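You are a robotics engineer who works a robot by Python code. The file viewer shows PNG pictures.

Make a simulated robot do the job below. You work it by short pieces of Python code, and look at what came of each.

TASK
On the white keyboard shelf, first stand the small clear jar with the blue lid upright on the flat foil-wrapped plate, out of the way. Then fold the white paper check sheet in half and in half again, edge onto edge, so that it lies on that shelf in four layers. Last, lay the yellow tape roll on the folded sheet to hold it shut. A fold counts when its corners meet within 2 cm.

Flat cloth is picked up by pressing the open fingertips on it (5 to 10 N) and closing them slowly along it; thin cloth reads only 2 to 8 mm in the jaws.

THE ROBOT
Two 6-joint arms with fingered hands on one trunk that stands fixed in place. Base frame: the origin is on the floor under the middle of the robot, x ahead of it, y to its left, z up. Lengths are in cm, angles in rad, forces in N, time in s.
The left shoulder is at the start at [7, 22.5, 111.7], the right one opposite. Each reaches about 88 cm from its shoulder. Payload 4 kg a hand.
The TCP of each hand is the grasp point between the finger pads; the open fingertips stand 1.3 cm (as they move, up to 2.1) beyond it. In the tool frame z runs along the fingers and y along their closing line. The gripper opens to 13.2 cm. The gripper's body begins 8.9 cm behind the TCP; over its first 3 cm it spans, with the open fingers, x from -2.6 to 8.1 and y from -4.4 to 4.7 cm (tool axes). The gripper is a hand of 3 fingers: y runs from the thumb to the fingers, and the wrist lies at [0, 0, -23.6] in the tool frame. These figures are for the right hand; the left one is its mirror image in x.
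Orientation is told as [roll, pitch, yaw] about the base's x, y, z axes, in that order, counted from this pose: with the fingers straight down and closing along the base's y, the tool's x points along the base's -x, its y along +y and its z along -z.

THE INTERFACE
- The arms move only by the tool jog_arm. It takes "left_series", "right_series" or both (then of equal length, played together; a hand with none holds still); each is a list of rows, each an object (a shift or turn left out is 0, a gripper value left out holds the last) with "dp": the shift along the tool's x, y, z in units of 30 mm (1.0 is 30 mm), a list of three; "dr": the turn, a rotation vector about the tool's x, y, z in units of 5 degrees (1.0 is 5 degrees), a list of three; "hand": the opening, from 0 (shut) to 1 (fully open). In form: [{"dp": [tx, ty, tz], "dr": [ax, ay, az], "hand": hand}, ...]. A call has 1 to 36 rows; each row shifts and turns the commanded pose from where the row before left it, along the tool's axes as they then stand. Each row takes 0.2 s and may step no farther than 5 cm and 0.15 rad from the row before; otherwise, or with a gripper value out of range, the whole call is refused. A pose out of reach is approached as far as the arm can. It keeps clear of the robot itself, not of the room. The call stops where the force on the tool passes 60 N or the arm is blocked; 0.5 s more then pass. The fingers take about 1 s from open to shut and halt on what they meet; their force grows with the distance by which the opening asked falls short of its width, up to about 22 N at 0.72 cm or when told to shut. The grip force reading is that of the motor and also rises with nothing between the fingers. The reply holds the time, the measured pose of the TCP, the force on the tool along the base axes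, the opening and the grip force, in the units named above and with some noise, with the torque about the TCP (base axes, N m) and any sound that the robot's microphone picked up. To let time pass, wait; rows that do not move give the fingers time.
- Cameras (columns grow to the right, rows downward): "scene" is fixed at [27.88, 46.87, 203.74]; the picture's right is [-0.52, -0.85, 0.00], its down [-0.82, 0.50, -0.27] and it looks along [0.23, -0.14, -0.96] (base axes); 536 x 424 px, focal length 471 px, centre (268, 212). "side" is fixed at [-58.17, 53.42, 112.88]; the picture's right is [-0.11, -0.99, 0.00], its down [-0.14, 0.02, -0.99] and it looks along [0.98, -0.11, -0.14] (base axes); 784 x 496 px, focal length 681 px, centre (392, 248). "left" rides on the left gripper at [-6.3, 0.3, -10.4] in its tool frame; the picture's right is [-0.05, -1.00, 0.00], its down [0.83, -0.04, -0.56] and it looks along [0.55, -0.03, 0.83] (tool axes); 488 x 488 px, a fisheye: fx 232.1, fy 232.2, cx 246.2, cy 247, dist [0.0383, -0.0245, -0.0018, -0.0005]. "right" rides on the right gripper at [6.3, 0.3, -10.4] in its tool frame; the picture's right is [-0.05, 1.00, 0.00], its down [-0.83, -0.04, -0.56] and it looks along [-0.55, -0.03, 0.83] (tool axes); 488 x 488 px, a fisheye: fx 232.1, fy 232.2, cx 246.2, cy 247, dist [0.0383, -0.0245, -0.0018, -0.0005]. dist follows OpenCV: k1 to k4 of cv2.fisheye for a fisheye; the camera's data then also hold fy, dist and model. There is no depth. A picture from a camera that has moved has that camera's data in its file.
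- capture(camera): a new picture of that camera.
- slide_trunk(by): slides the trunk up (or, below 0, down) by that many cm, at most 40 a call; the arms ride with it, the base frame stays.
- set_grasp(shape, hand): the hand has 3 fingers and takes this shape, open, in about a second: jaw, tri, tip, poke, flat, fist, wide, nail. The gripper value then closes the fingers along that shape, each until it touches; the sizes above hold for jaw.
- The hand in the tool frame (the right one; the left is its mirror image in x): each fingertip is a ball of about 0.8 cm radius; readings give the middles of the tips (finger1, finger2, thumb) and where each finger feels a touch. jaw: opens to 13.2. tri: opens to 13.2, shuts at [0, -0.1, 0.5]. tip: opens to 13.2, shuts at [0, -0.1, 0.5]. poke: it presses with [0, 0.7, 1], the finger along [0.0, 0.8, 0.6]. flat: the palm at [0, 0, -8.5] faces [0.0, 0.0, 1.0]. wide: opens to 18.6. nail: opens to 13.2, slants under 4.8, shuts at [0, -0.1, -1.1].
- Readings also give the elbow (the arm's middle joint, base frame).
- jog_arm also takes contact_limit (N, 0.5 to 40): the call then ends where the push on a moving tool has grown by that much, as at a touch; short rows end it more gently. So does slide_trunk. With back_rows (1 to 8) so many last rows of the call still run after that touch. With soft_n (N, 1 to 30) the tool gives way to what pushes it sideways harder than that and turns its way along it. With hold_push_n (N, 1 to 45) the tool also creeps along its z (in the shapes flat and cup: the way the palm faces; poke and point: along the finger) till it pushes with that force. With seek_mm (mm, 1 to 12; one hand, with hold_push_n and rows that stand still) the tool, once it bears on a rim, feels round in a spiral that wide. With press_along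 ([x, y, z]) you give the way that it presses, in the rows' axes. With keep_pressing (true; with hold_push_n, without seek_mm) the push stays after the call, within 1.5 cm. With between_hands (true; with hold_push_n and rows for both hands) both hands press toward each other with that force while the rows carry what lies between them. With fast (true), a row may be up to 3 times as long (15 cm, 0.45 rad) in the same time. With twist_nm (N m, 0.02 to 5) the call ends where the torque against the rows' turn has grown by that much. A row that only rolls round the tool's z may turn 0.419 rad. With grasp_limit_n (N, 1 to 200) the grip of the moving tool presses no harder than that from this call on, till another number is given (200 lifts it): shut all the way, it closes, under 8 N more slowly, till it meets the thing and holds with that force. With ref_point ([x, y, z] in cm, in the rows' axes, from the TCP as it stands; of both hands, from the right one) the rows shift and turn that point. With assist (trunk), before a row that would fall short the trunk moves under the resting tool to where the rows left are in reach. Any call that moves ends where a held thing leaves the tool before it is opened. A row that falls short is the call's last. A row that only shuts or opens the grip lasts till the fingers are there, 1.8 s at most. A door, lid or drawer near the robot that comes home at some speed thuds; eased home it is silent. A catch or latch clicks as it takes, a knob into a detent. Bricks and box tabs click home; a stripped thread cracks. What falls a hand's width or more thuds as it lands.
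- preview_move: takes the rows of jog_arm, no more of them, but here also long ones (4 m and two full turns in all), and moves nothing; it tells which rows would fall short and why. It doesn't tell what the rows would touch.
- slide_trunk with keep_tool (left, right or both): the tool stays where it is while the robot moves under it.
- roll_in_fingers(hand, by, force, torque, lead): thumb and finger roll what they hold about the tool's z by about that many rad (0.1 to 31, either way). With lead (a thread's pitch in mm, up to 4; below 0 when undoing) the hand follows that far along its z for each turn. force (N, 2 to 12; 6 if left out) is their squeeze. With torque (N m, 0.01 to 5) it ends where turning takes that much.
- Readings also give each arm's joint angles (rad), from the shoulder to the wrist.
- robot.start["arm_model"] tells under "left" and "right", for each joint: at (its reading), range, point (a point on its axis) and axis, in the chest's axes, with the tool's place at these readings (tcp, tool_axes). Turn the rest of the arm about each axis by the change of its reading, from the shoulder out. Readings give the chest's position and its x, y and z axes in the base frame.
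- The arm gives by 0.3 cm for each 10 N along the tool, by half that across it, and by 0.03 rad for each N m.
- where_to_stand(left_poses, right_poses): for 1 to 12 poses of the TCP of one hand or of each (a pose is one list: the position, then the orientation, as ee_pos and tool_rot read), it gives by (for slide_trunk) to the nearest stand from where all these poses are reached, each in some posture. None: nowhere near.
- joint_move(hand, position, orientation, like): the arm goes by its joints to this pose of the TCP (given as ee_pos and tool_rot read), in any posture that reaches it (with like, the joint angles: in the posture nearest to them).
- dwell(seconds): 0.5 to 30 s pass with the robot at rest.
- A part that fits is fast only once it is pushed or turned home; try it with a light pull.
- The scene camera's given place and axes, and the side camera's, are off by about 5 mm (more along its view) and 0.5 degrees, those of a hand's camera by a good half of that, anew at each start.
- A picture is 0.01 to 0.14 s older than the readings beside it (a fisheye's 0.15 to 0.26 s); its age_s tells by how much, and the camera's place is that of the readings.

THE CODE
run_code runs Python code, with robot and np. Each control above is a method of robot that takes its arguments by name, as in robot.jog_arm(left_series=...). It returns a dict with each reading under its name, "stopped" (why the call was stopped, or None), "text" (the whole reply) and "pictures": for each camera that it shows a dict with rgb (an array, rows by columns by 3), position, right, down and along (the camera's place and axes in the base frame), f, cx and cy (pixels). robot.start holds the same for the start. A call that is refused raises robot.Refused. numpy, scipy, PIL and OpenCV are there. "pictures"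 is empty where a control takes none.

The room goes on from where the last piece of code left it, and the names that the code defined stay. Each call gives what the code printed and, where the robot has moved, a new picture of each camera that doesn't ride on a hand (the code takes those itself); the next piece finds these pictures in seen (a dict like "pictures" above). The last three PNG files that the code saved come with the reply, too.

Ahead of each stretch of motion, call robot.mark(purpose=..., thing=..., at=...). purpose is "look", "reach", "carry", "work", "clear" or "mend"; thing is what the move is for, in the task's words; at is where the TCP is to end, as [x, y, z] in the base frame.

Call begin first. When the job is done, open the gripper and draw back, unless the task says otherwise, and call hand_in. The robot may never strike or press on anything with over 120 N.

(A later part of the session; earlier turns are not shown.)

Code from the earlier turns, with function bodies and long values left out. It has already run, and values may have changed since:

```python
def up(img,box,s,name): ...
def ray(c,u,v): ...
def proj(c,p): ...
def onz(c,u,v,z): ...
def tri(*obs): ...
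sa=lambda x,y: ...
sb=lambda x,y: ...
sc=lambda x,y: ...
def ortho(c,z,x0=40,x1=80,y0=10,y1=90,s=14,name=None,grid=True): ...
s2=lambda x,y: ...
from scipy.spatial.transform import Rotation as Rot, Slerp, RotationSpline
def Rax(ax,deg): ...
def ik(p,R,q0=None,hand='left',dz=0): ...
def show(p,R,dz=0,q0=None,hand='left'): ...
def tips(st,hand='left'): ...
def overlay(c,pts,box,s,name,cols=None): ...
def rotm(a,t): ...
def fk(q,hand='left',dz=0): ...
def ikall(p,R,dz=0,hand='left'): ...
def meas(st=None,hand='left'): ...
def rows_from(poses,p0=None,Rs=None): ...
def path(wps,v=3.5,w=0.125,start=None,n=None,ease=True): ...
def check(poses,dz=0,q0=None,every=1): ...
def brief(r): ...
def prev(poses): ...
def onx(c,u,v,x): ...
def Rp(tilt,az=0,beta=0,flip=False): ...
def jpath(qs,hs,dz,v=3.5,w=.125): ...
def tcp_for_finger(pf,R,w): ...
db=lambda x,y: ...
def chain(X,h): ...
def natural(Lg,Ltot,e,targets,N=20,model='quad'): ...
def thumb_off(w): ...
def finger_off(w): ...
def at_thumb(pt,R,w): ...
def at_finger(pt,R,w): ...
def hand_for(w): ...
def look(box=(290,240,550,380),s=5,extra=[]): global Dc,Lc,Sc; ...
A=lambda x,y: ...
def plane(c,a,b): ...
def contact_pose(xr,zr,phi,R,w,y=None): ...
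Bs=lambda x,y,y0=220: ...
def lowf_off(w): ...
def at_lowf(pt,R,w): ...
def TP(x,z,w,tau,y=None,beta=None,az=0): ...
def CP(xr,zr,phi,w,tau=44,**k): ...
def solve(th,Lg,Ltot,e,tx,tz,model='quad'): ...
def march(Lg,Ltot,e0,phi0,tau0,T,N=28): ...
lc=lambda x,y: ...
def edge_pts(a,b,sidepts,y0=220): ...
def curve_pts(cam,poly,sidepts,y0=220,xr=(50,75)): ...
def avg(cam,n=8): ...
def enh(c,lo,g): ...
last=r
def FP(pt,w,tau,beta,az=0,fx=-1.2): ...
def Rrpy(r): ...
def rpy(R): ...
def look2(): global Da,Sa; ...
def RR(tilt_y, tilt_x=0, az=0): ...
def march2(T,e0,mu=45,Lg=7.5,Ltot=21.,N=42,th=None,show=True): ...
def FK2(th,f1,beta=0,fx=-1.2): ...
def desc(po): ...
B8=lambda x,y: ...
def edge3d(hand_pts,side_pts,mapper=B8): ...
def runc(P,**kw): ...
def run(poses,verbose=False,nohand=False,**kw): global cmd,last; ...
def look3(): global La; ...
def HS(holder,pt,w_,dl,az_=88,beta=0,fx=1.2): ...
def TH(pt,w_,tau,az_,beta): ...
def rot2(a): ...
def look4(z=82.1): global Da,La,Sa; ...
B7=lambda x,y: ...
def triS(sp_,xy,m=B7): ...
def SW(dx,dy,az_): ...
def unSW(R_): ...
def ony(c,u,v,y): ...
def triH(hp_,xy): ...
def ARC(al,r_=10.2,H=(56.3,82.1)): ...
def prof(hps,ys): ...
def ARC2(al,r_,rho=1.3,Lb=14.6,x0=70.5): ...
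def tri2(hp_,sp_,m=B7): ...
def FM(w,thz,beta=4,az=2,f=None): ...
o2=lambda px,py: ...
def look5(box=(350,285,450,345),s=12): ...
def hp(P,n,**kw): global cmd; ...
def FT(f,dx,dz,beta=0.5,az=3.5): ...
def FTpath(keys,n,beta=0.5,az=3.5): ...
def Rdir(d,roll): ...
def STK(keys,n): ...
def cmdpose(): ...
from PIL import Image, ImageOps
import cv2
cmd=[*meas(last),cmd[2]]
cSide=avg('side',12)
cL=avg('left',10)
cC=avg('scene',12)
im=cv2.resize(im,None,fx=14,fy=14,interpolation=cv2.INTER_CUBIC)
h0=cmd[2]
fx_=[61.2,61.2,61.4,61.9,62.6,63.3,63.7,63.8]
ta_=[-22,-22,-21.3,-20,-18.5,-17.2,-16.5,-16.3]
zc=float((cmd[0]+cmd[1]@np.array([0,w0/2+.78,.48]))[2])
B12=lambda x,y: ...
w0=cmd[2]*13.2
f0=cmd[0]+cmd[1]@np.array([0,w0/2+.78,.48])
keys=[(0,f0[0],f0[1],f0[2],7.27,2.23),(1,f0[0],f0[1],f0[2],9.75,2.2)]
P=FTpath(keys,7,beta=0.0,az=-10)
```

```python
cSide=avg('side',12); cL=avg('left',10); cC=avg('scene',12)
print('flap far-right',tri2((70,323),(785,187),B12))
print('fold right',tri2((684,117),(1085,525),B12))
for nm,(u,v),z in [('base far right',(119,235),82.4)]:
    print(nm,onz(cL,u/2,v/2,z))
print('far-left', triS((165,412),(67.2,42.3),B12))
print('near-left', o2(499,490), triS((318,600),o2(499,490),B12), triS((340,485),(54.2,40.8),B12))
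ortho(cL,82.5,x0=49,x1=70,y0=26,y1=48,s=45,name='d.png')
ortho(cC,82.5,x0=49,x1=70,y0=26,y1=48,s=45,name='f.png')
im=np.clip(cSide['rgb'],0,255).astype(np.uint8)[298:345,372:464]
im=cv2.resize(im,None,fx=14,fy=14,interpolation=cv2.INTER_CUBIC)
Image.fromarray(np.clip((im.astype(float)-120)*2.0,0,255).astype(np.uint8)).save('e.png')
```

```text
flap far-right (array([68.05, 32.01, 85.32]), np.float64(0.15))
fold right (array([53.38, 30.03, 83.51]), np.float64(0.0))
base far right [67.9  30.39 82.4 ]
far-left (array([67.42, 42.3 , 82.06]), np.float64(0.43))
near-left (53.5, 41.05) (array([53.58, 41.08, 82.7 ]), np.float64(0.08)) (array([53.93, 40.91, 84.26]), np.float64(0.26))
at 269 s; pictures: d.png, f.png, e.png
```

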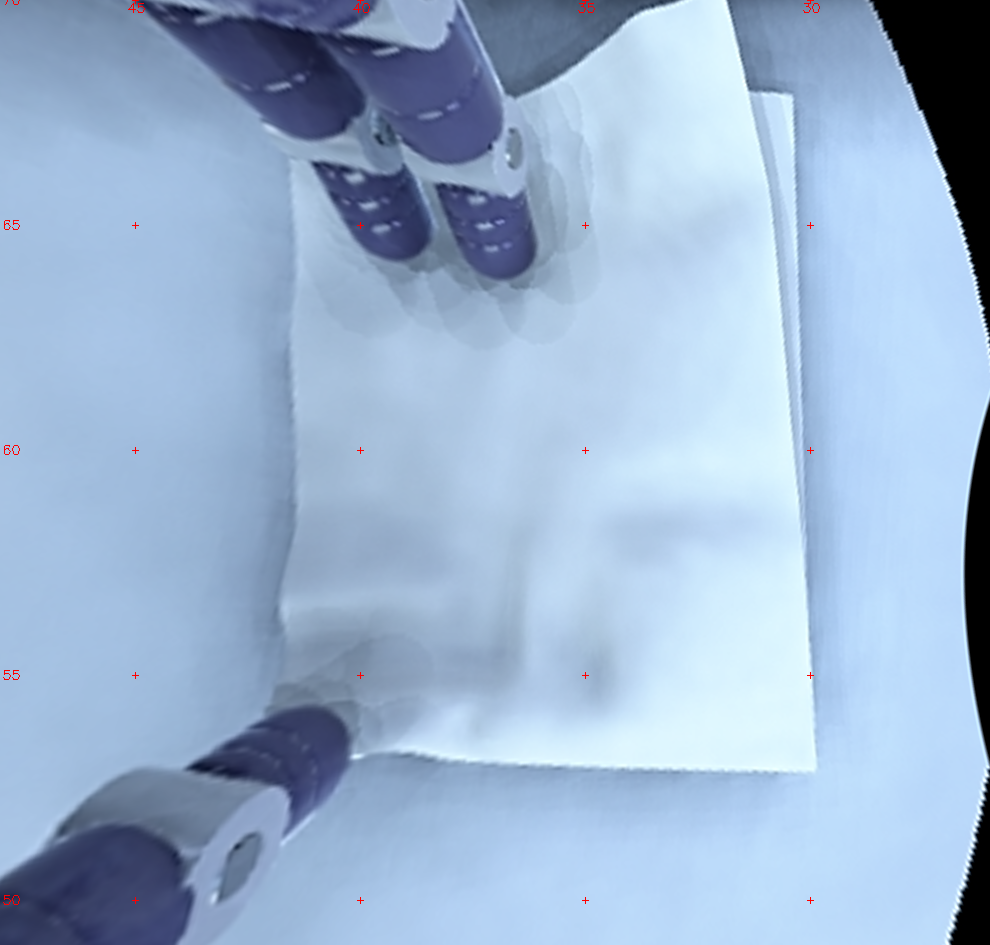

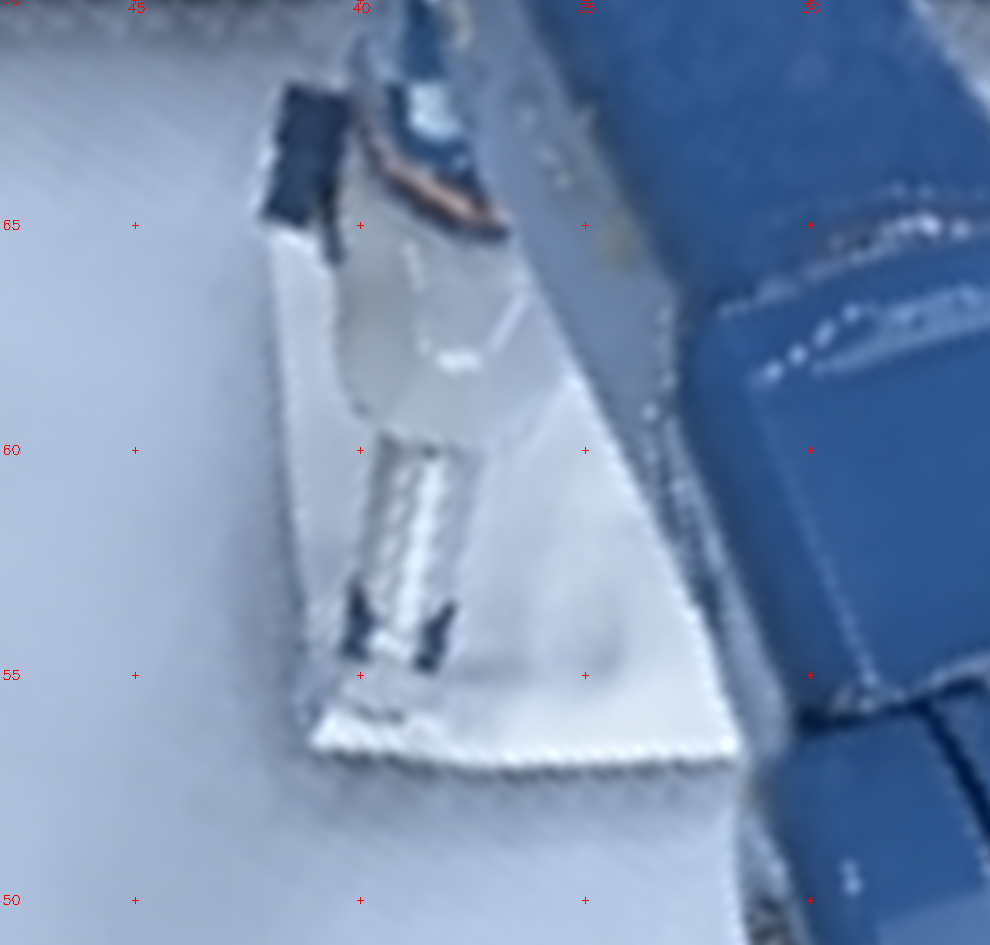

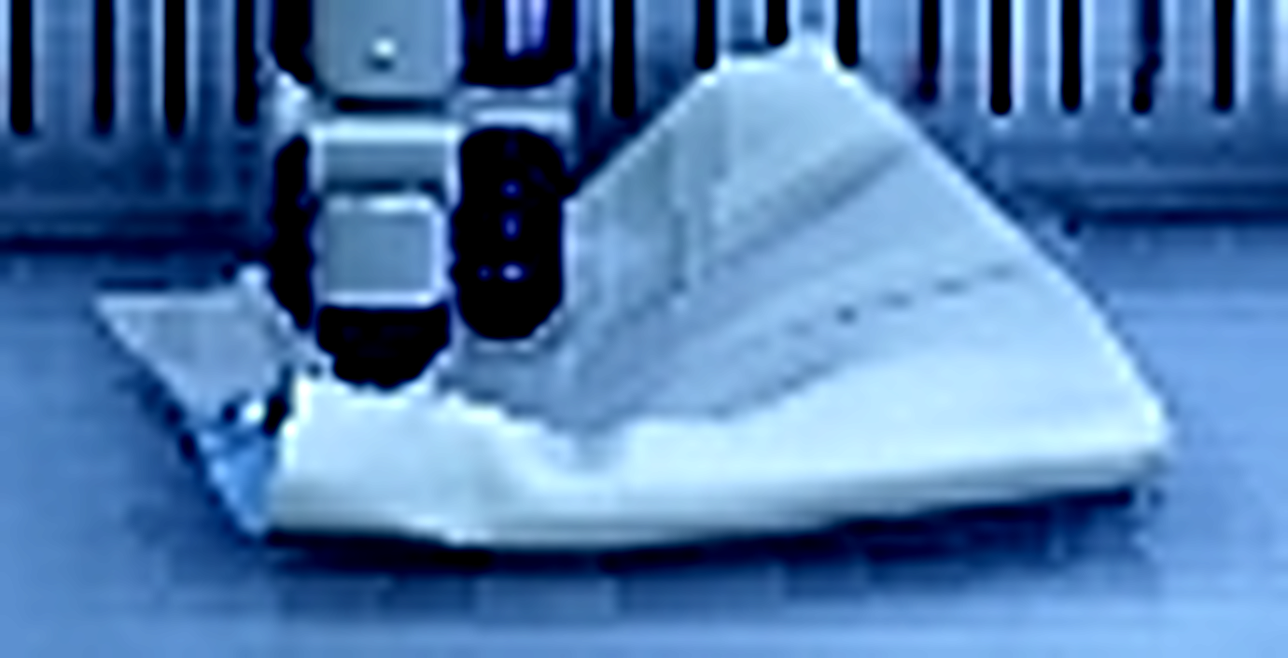

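```python
print(desc(cmd))
w0=cmd[2]*13.2
f0=cmd[0]+cmd[1]@np.array([0,w0/2+.78,.48]); print(f0)
keys=[(0,f0[0],f0[1],f0[2],9.75,2.2),(0.5,f0[0],f0[1],f0[2],10.35,1.4),(1,f0[0],f0[1],f0[2],10.7,0.55)]
P=FTpath(keys,6,beta=0.0,az=-10)
for po in P: print(desc(po))
robot.mark(purpose="work", thing="white paper check sheet: lay the fold's left end flat", at=[float(v) for v in P[-1][0]])
r=hp(P,5.5)
print(tips(last)); print('reach' , 'out of reach' in last['text']); print(last['left_fingertips'],last['left_moment']); print(last['text'][-300:] if last['stopped'] else '')
look5((365,285,465,350),s=12)
```

```text
w 8.30 th [54.2  39.59 85.34] f1 [63.59 36.72 83.14] f2 [64.01 39.08 83.14] rpy [ -12.1    0.  -100. ]
[63.8  37.9  83.14]
w 8.47 th [53.97 39.63 85.08] f1 [63.59 36.72 83.14] f2 [64.01 39.08 83.14] rpy [ -10.4    0.  -100. ]
w 8.62 th [53.77 39.67 84.82] f1 [63.59 36.72 83.14] f2 [64.01 39.08 83.14] rpy [  -8.8    0.  -100. ]
w 8.74 th [53.61 39.7  84.54] f1 [63.59 36.72 83.14] f2 [64.01 39.08 83.14] rpy [  -7.2    0.  -100. ]
w 8.85 th [53.47 39.72 84.27] f1 [63.59 36.72 83.14] f2 [64.01 39.08 83.14] rpy [  -5.6    0.  -100. ]
w 8.94 th [53.35 39.74 83.98] f1 [63.59 36.72 83.14] f2 [64.01 39.08 83.14] rpy [  -4.    0. -100.]
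w 9.01 th [53.26 39.76 83.69] f1 [63.59 36.72 83.14] f2 [64.01 39.08 83.14] rpy [  -2.4    0.  -100. ]
t 270.7 stopped None pos [58.47, 38.86, 83.65] rot [-0.032, 0.005, -1.744] F [0.4, -0.7, 5.1] w 9.09 grip 0.0 q [1.89, 0.363, 0.0, 1.253, -0.213, -0.637, -0.346]
[array([63.45, 36.83, 82.84]), array([63.96, 39.11, 82.94]), array([52.99, 39.78, 83.45])]
reach False
[[-1.15, 5.28, 0.64], [1.19, 5.38, 0.54], [-0.04, -5.55, 0.38]] [-0.08, -0.14, -0.01]
at 271 s; pictures: scene, side, c.png, a.png, b.png
```

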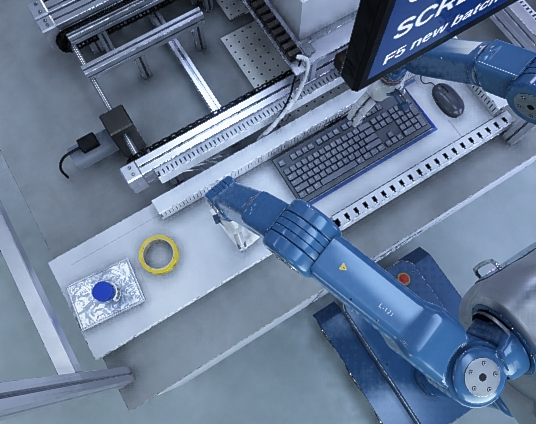

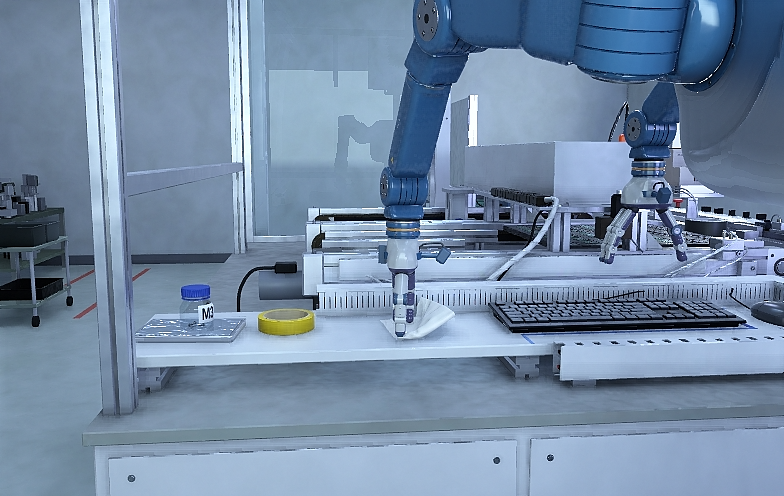

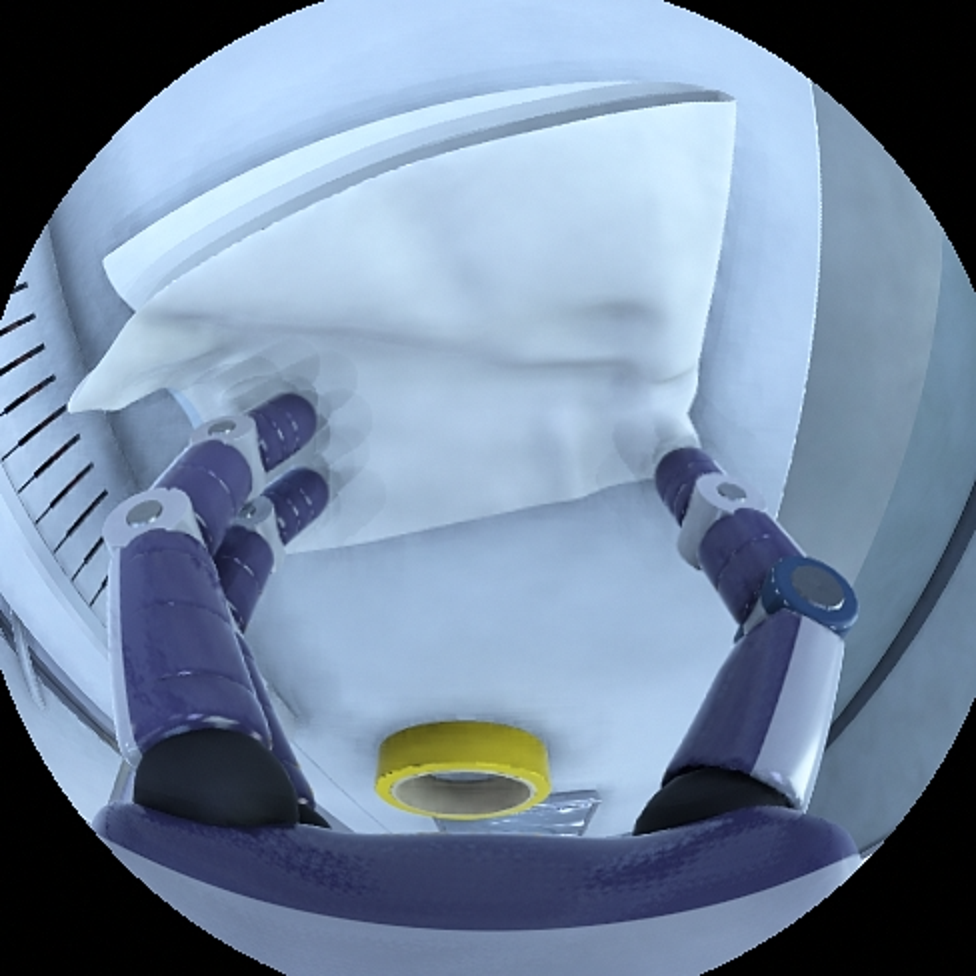

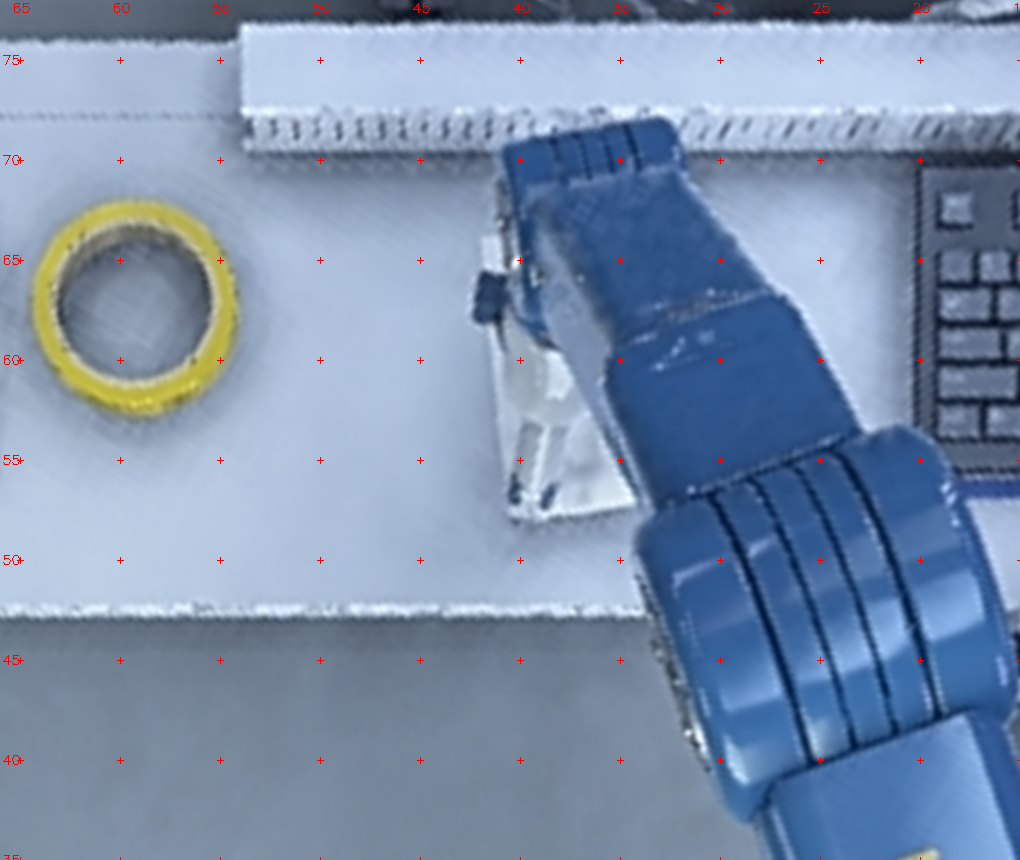

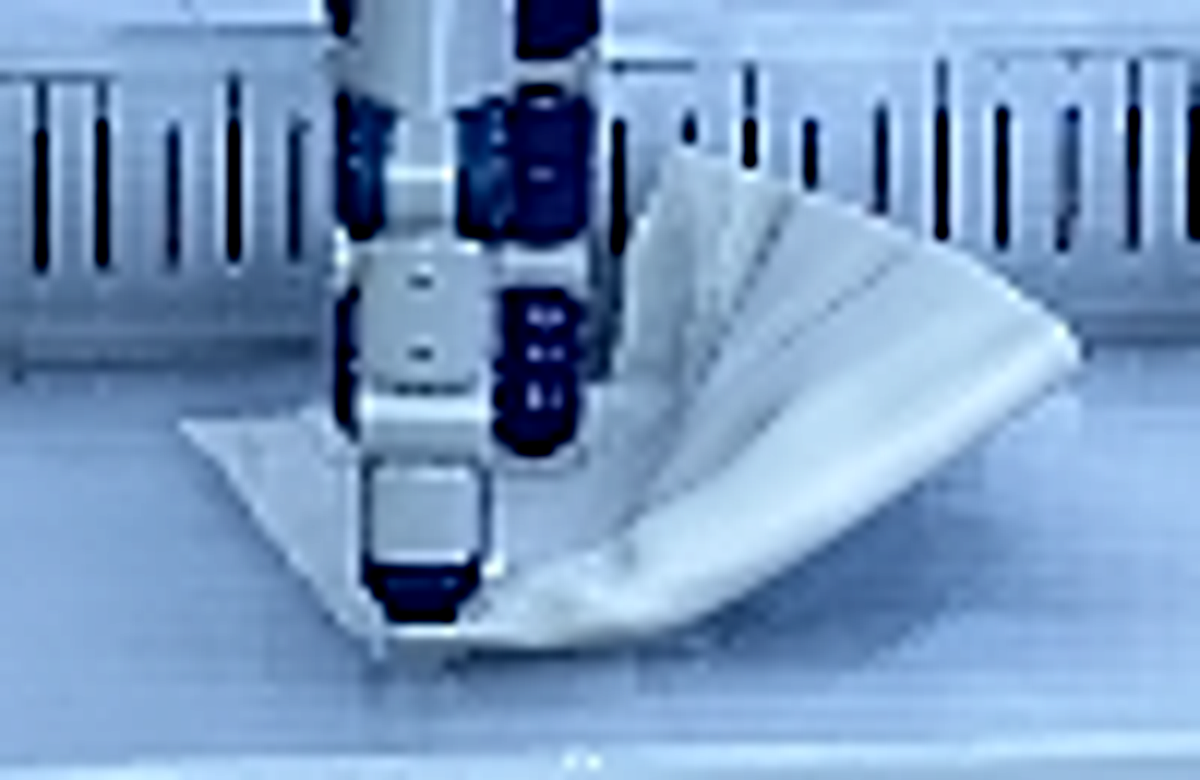

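```python
cSide=avg('side',12); cL=avg('left',10); cC=avg('scene',12)
print('flap far-right',tri2((67,410),(672,148),B12))
print('fold right',tri2((736,99),(1082,345),B12))
for nm,(u,v),z in [('base far right',(103,261),82.4),('base far right',(103,261),83.4),('base end',(168,390),82.4),('flap end',(180,388),82.5),('base end',(193,425),82.4),('flap end',(203,420),82.5)]:
    print(nm,onz(cL,u/2,v/2,z))
print('far-left', triS((180,425),o2(481,237),B12), o2(481,237))
print('near-left', o2(511,520), triS((378,655),o2(511,520),B12))
ortho(cL,82.5,x0=49,x1=70,y0=26,y1=48,s=45,name='d.png')
im=np.clip(cL['rgb'],0,255).astype(np.uint8)
crop=im[30:300,20:380]
crop=cv2.resize(crop,None,fx=4,fy=4,interpolation=cv2.INTER_CUBIC)
Image.fromarray(np.clip((crop.astype(float)-130)*2.2,0,255).astype(np.uint8)).save('e.png')
ortho(cC,82.5,x0=49,x1=70,y0=26,y1=48,s=45,name='f.png')
```

```text
flap far-right (array([68.29, 33.79, 86.  ]), np.float64(0.15))
fold right (array([53.34, 30.16, 86.13]), np.float64(0.05))
base far right [68.73 30.48 82.4 ]
base far right [67.81 30.63 83.4 ]
base end [67.77 35.01 82.4 ]
flap end [67.2  35.03 82.5 ]
base end [67.34 36.31 82.4 ]
flap end [66.82 36.19 82.5 ]
far-left (array([66.35, 41.95, 82.1 ]), np.float64(0.21)) (66.15, 41.95)
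near-left (52.0, 40.45) (array([52.17, 40.46, 82.26]), np.float64(0.14))
at 271 s; pictures: d.png, e.png, f.png
```

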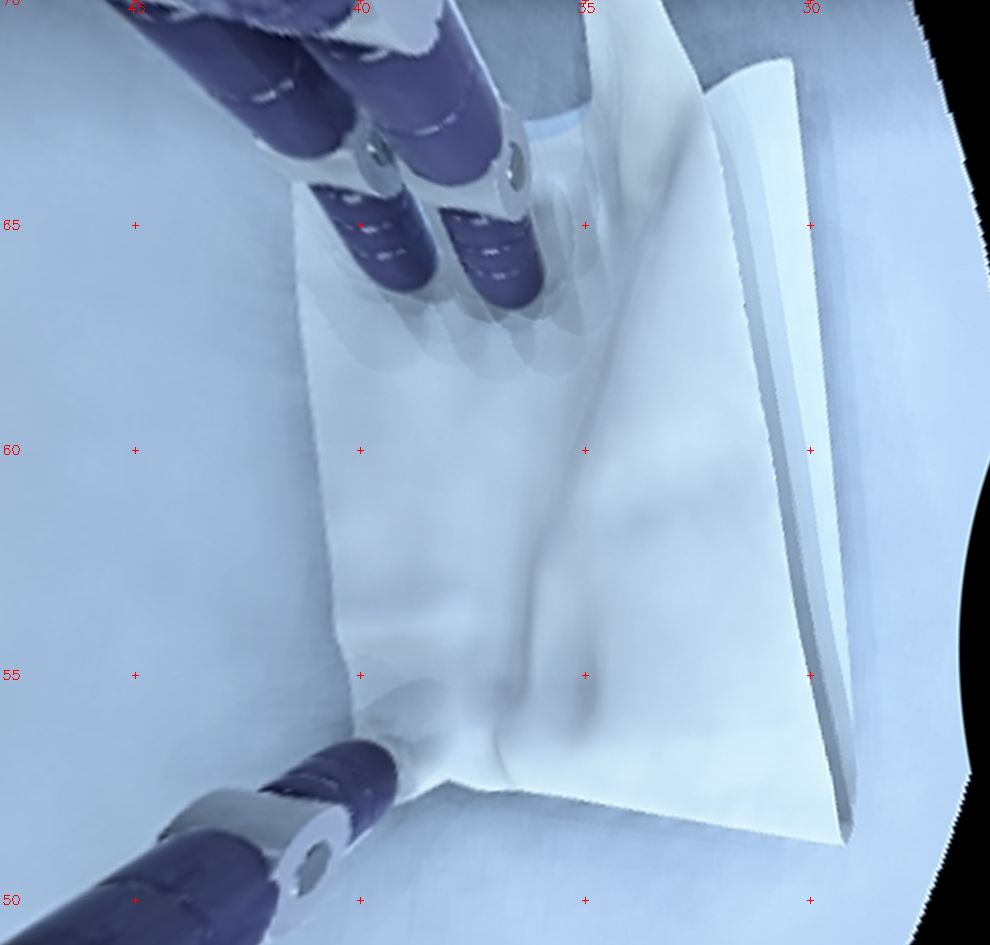

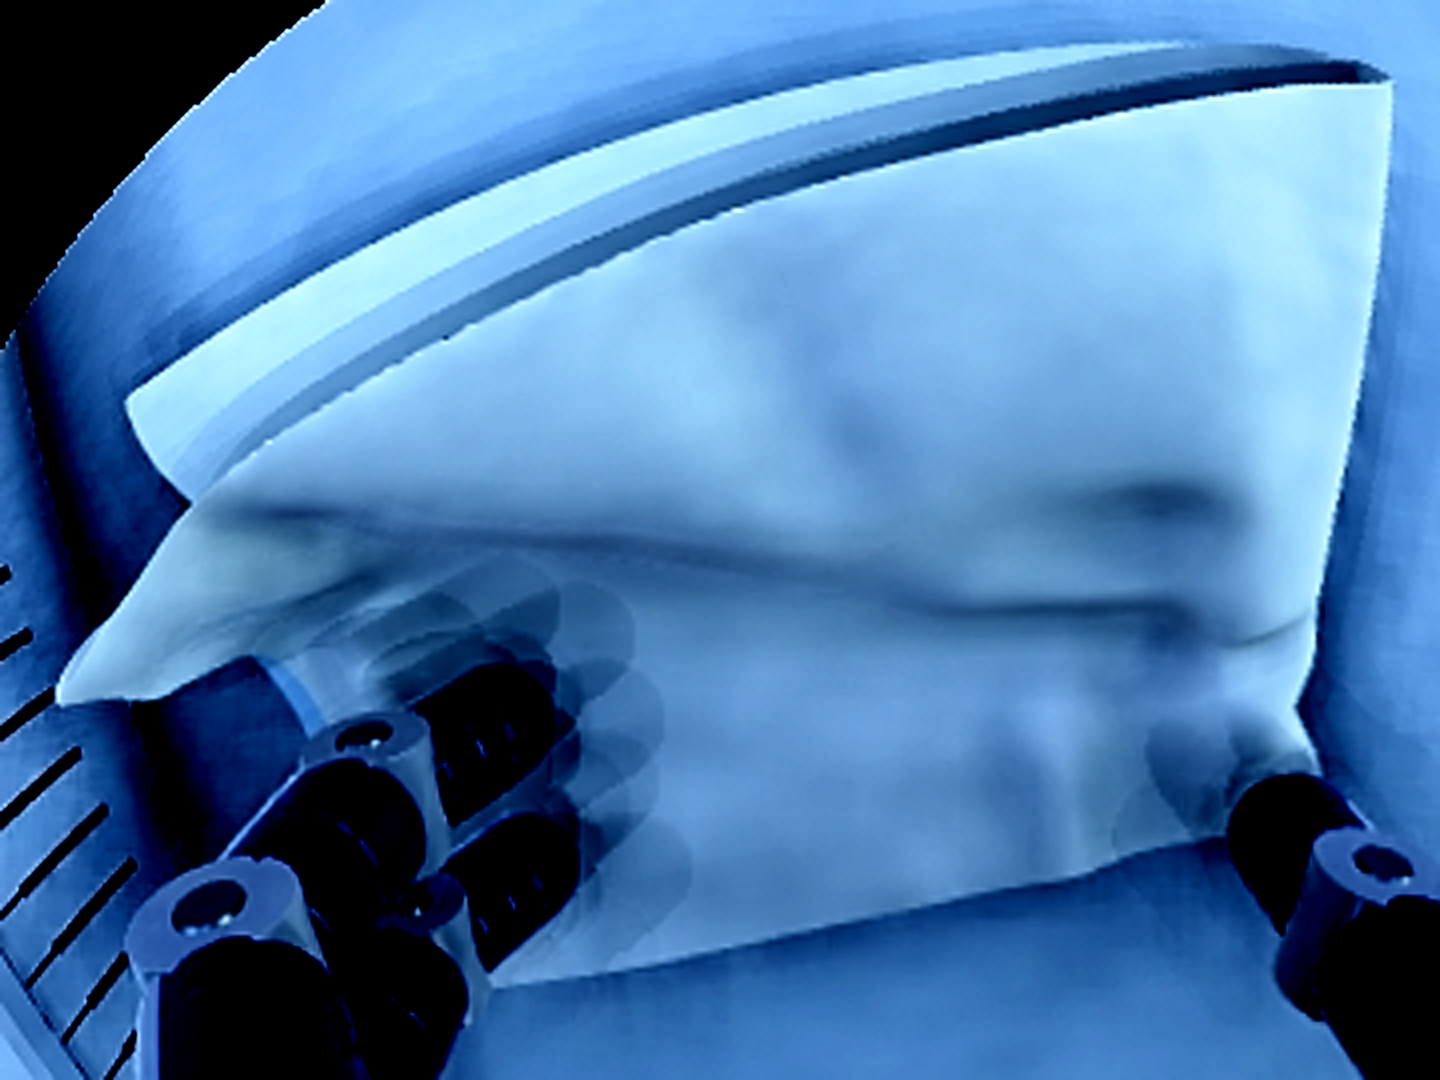

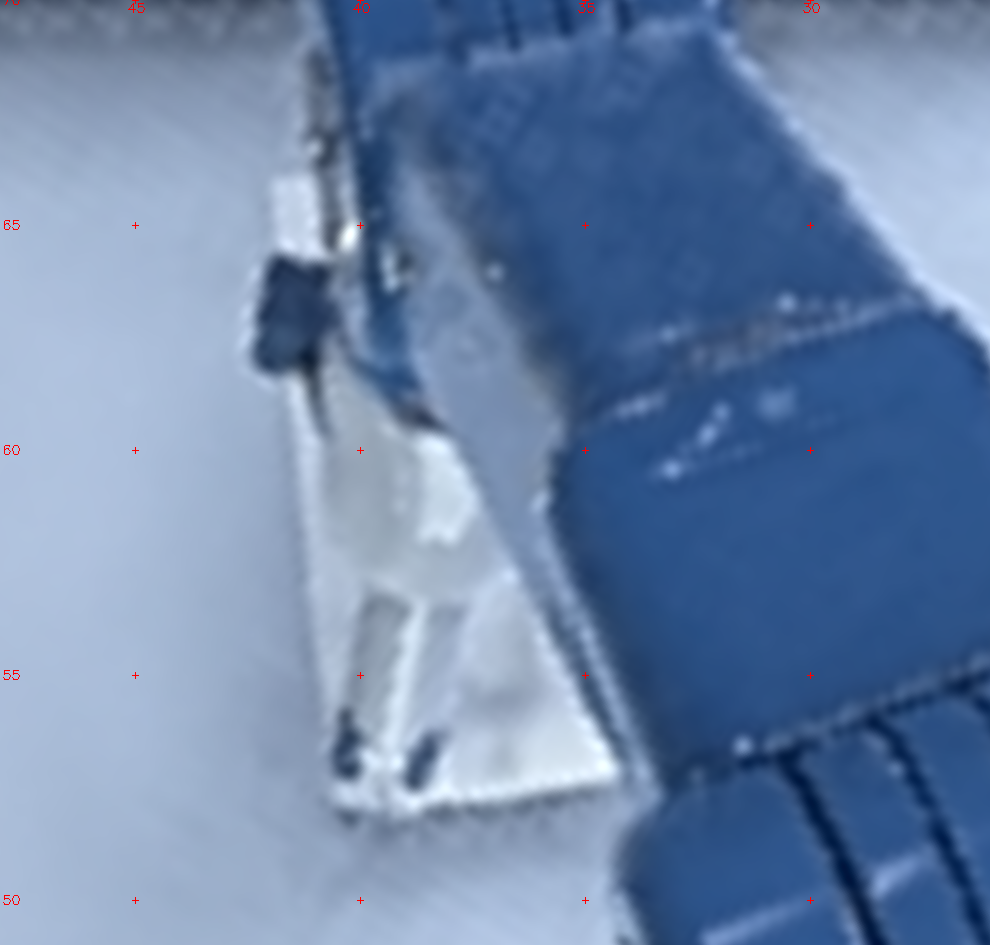

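```python
print(desc(cmd))
def pivot(po,ptool,ang_deg,shift=(0,0,0),axis=(1,0,0)):
    p,R,h=po
    pw=p+R@np.array(ptool)
    R2=R@Rot.from_rotvec(np.radians(ang_deg)*np.array(axis,float)).as_matrix()
    return (pw+np.array(shift)-R2@np.array(ptool),R2,h)
w0=cmd[2]*13.2; tt=thumb_off(w0)
base=(cmd[0].copy(),cmd[1].copy(),cmd[2])
for a in (2,-2): print(a,desc(pivot(base,tt,a)))
```

```text
w 9.01 th [53.26 39.76 83.5 ] f1 [63.59 36.72 82.95] f2 [64.01 39.08 82.95] rpy [  -2.4    0.  -100. ]
2 w 9.01 th [53.26 39.76 83.5 ] f1 [63.57 36.72 82.58] f2 [63.98 39.09 82.58] rpy [  -4.4    0.  -100. ]
-2 w 9.01 th [53.26 39.76 83.5 ] f1 [63.6  36.72 83.32] f2 [64.02 39.08 83.32] rpy [  -0.4    0.  -100. ]
at 271 s; pictures: none, as the robot has not moved
```

```python
P=[pivot(base,tt,-1.0),pivot(base,tt,-1.9,(0.08,0.01,0)),pivot(base,tt,-2.1,(0.28,0.03,-0.03)),pivot(base,tt,-2.3,(0.48,0.05,-0.08)),pivot(base,tt,-2.5,(0.6,0.06,-0.14))]
for po in P: print(desc(po))
robot.mark(purpose="work", thing="white paper check sheet: bring the flap's edge level with the base's", at=[float(v) for v in P[-1][0]])
r=runc(P,nohand=True)
print(tips(last)); print(last['left_fingertips'],last['left_moment'])
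look5((365,285,465,350),s=12)
```

```text
w 9.01 th [53.26 39.76 83.5 ] f1 [63.6  36.72 83.14] f2 [64.02 39.08 83.14] rpy [  -1.4    0.  -100. ]
w 9.01 th [53.34 39.77 83.5 ] f1 [63.68 36.73 83.3 ] f2 [64.1  39.09 83.3 ] rpy [  -0.5    0.  -100. ]
w 9.01 th [53.54 39.79 83.47] f1 [63.88 36.75 83.31] f2 [64.3  39.11 83.31] rpy [  -0.3    0.  -100. ]
w 9.01 th [53.74 39.81 83.42] f1 [64.08 36.77 83.3 ] f2 [64.5  39.13 83.3 ] rpy [  -0.1    0.  -100. ]
w 9.01 th [53.86 39.82 83.36] f1 [64.21 36.78 83.28] f2 [64.62 39.14 83.28] rpy [   0.1    0.  -100. ]
t 272.1 stopped None pos [58.92, 39.0, 83.74] rot [0.006, 0.005, -1.743] F [0.6, -0.1, 0.3] w 9.06 grip 0.0 q [1.899, 0.377, 0.0, 1.269, -0.202, -0.59, -0.365]
[array([64.01, 36.91, 83.19]), array([64.43, 39.25, 83.24]), array([53.65, 39.98, 83.22])]
[[-1.19, 5.37, 0.58], [1.19, 5.38, 0.54], [0.06, -5.36, 0.49]] [-0.02, 0.02, 0.0]
at 272 s; pictures: scene, side, c.png, a.png, b.png
```

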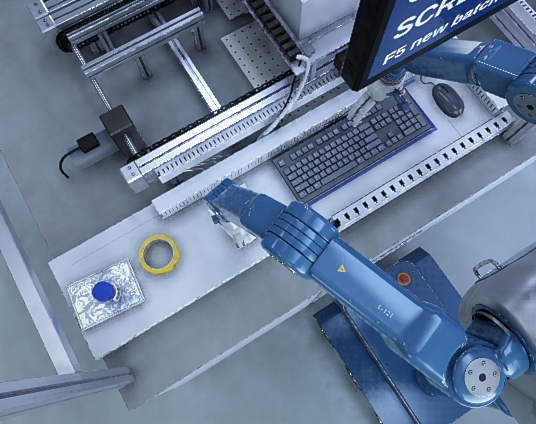

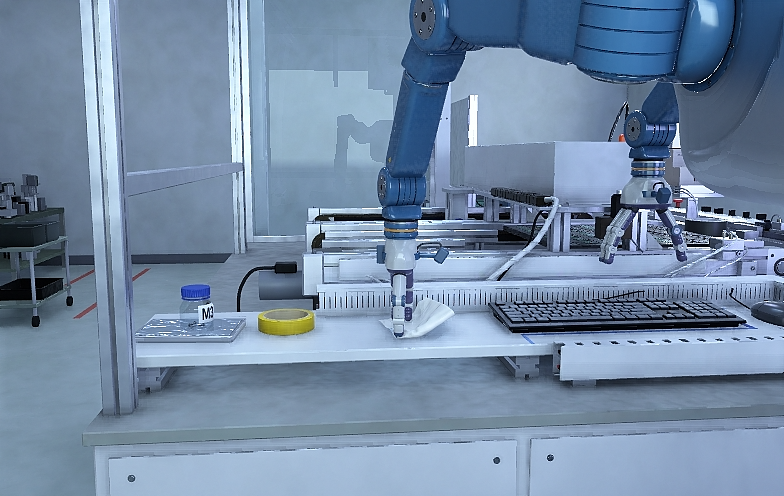

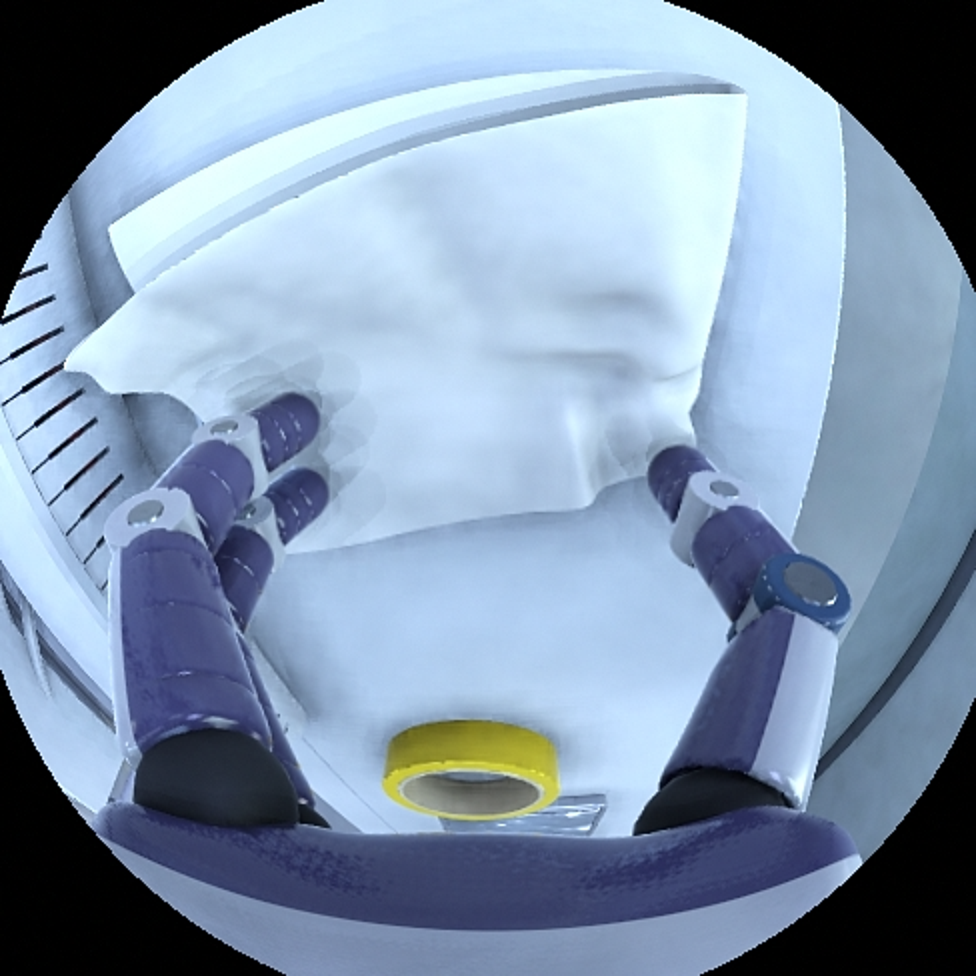

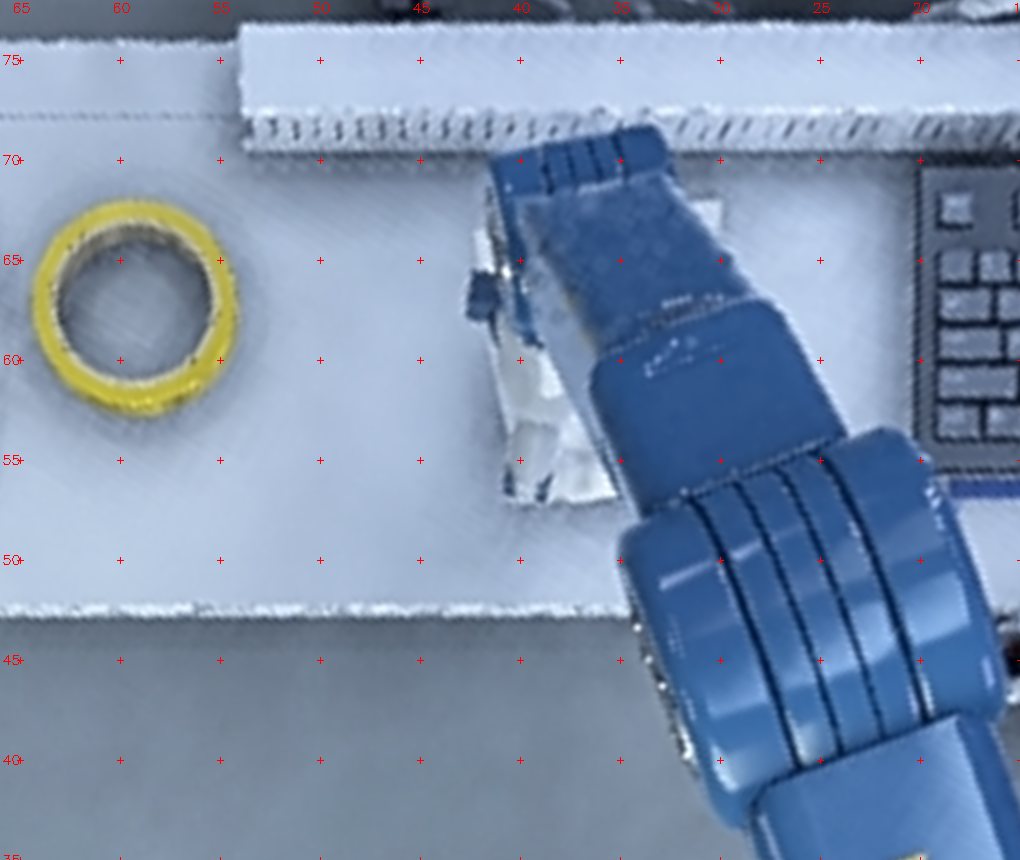

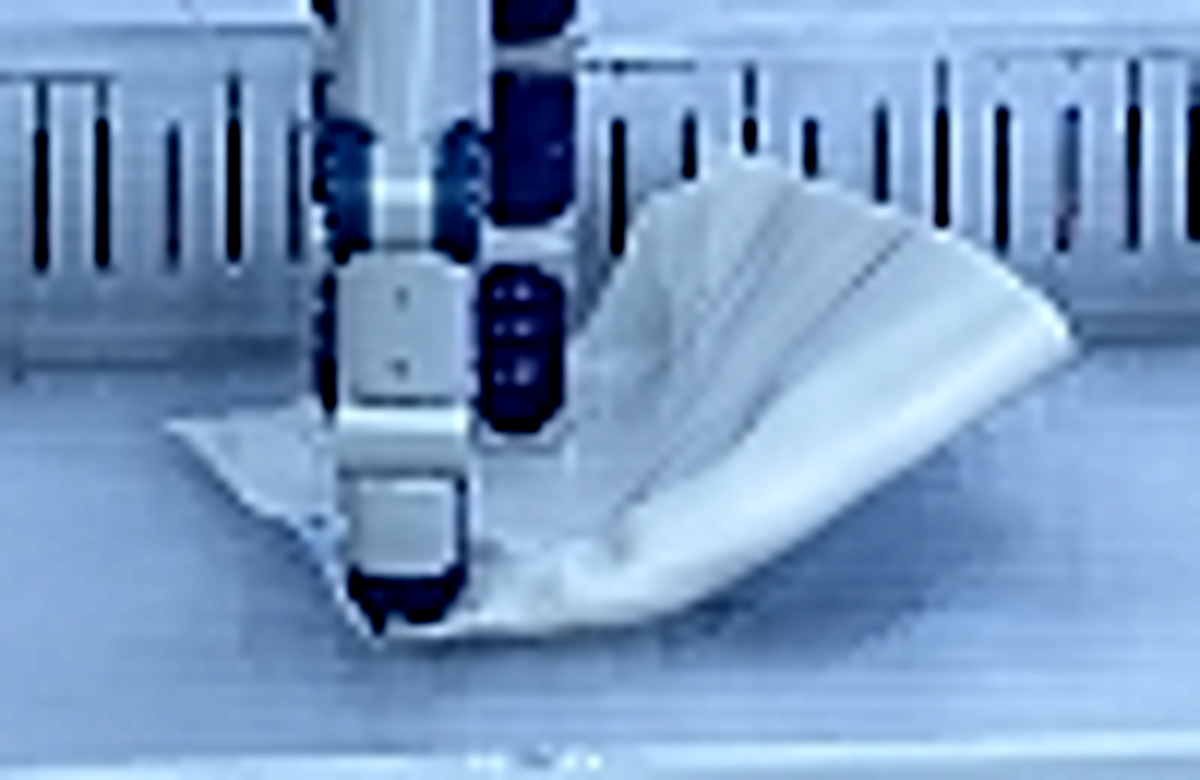

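```python
cSide=avg('side',12); cL=avg('left',10); cC=avg('scene',12)
print('flap far-right',tri2((64,367),(748,155),B12))
print('fold right',tri2((747,95),(1075,342),B12))
for nm,(u,v),z in [('base far right',(107,230),82.4),('base far right',(107,230),83.0)]:
    print(nm,onz(cL,u/2,v/2,z))
print(o2(722,200))
print('far-left', triS((163,428),o2(474,228),B12), o2(474,228))
print('near-left', o2(507,502), triS((378,645),o2(507,502),B12))
ortho(cL,82.5,x0=49,x1=70,y0=26,y1=48,s=45,name='d.png')
im=np.clip(cL['rgb'],0,255).astype(np.uint8)
crop=im[30:300,20:380]
crop=cv2.resize(crop,None,fx=4,fy=4,interpolation=cv2.INTER_CUBIC)
Image.fromarray(np.clip((crop.astype(float)-130)*2.0,0,255).astype(np.uint8)).save('e.png')
im=np.clip(cSide['rgb'],0,255).astype(np.uint8)[295:345,372:464]
im=cv2.resize(im,None,fx=14,fy=14,interpolation=cv2.INTER_CUBIC)
Image.fromarray(np.clip((im.astype(float)-120)*2.0,0,255).astype(np.uint8)).save('f.png')
```

```text
flap far-right (array([68.51, 33.1 , 86.03]), np.float64(0.75))
fold right (array([53.48, 30.38, 86.1 ]), np.float64(0.2))
base far right [69.12 29.83 82.4 ]
base far right [68.55 29.97 83.  ]
(68.0, 29.9)
far-left (array([66.85, 42.3 , 81.94]), np.float64(0.34)) (66.6, 42.3)
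near-left (52.9, 40.65) (array([53.09, 40.65, 82.15]), np.float64(0.44))
at 272 s; pictures: d.png, e.png, f.png
```

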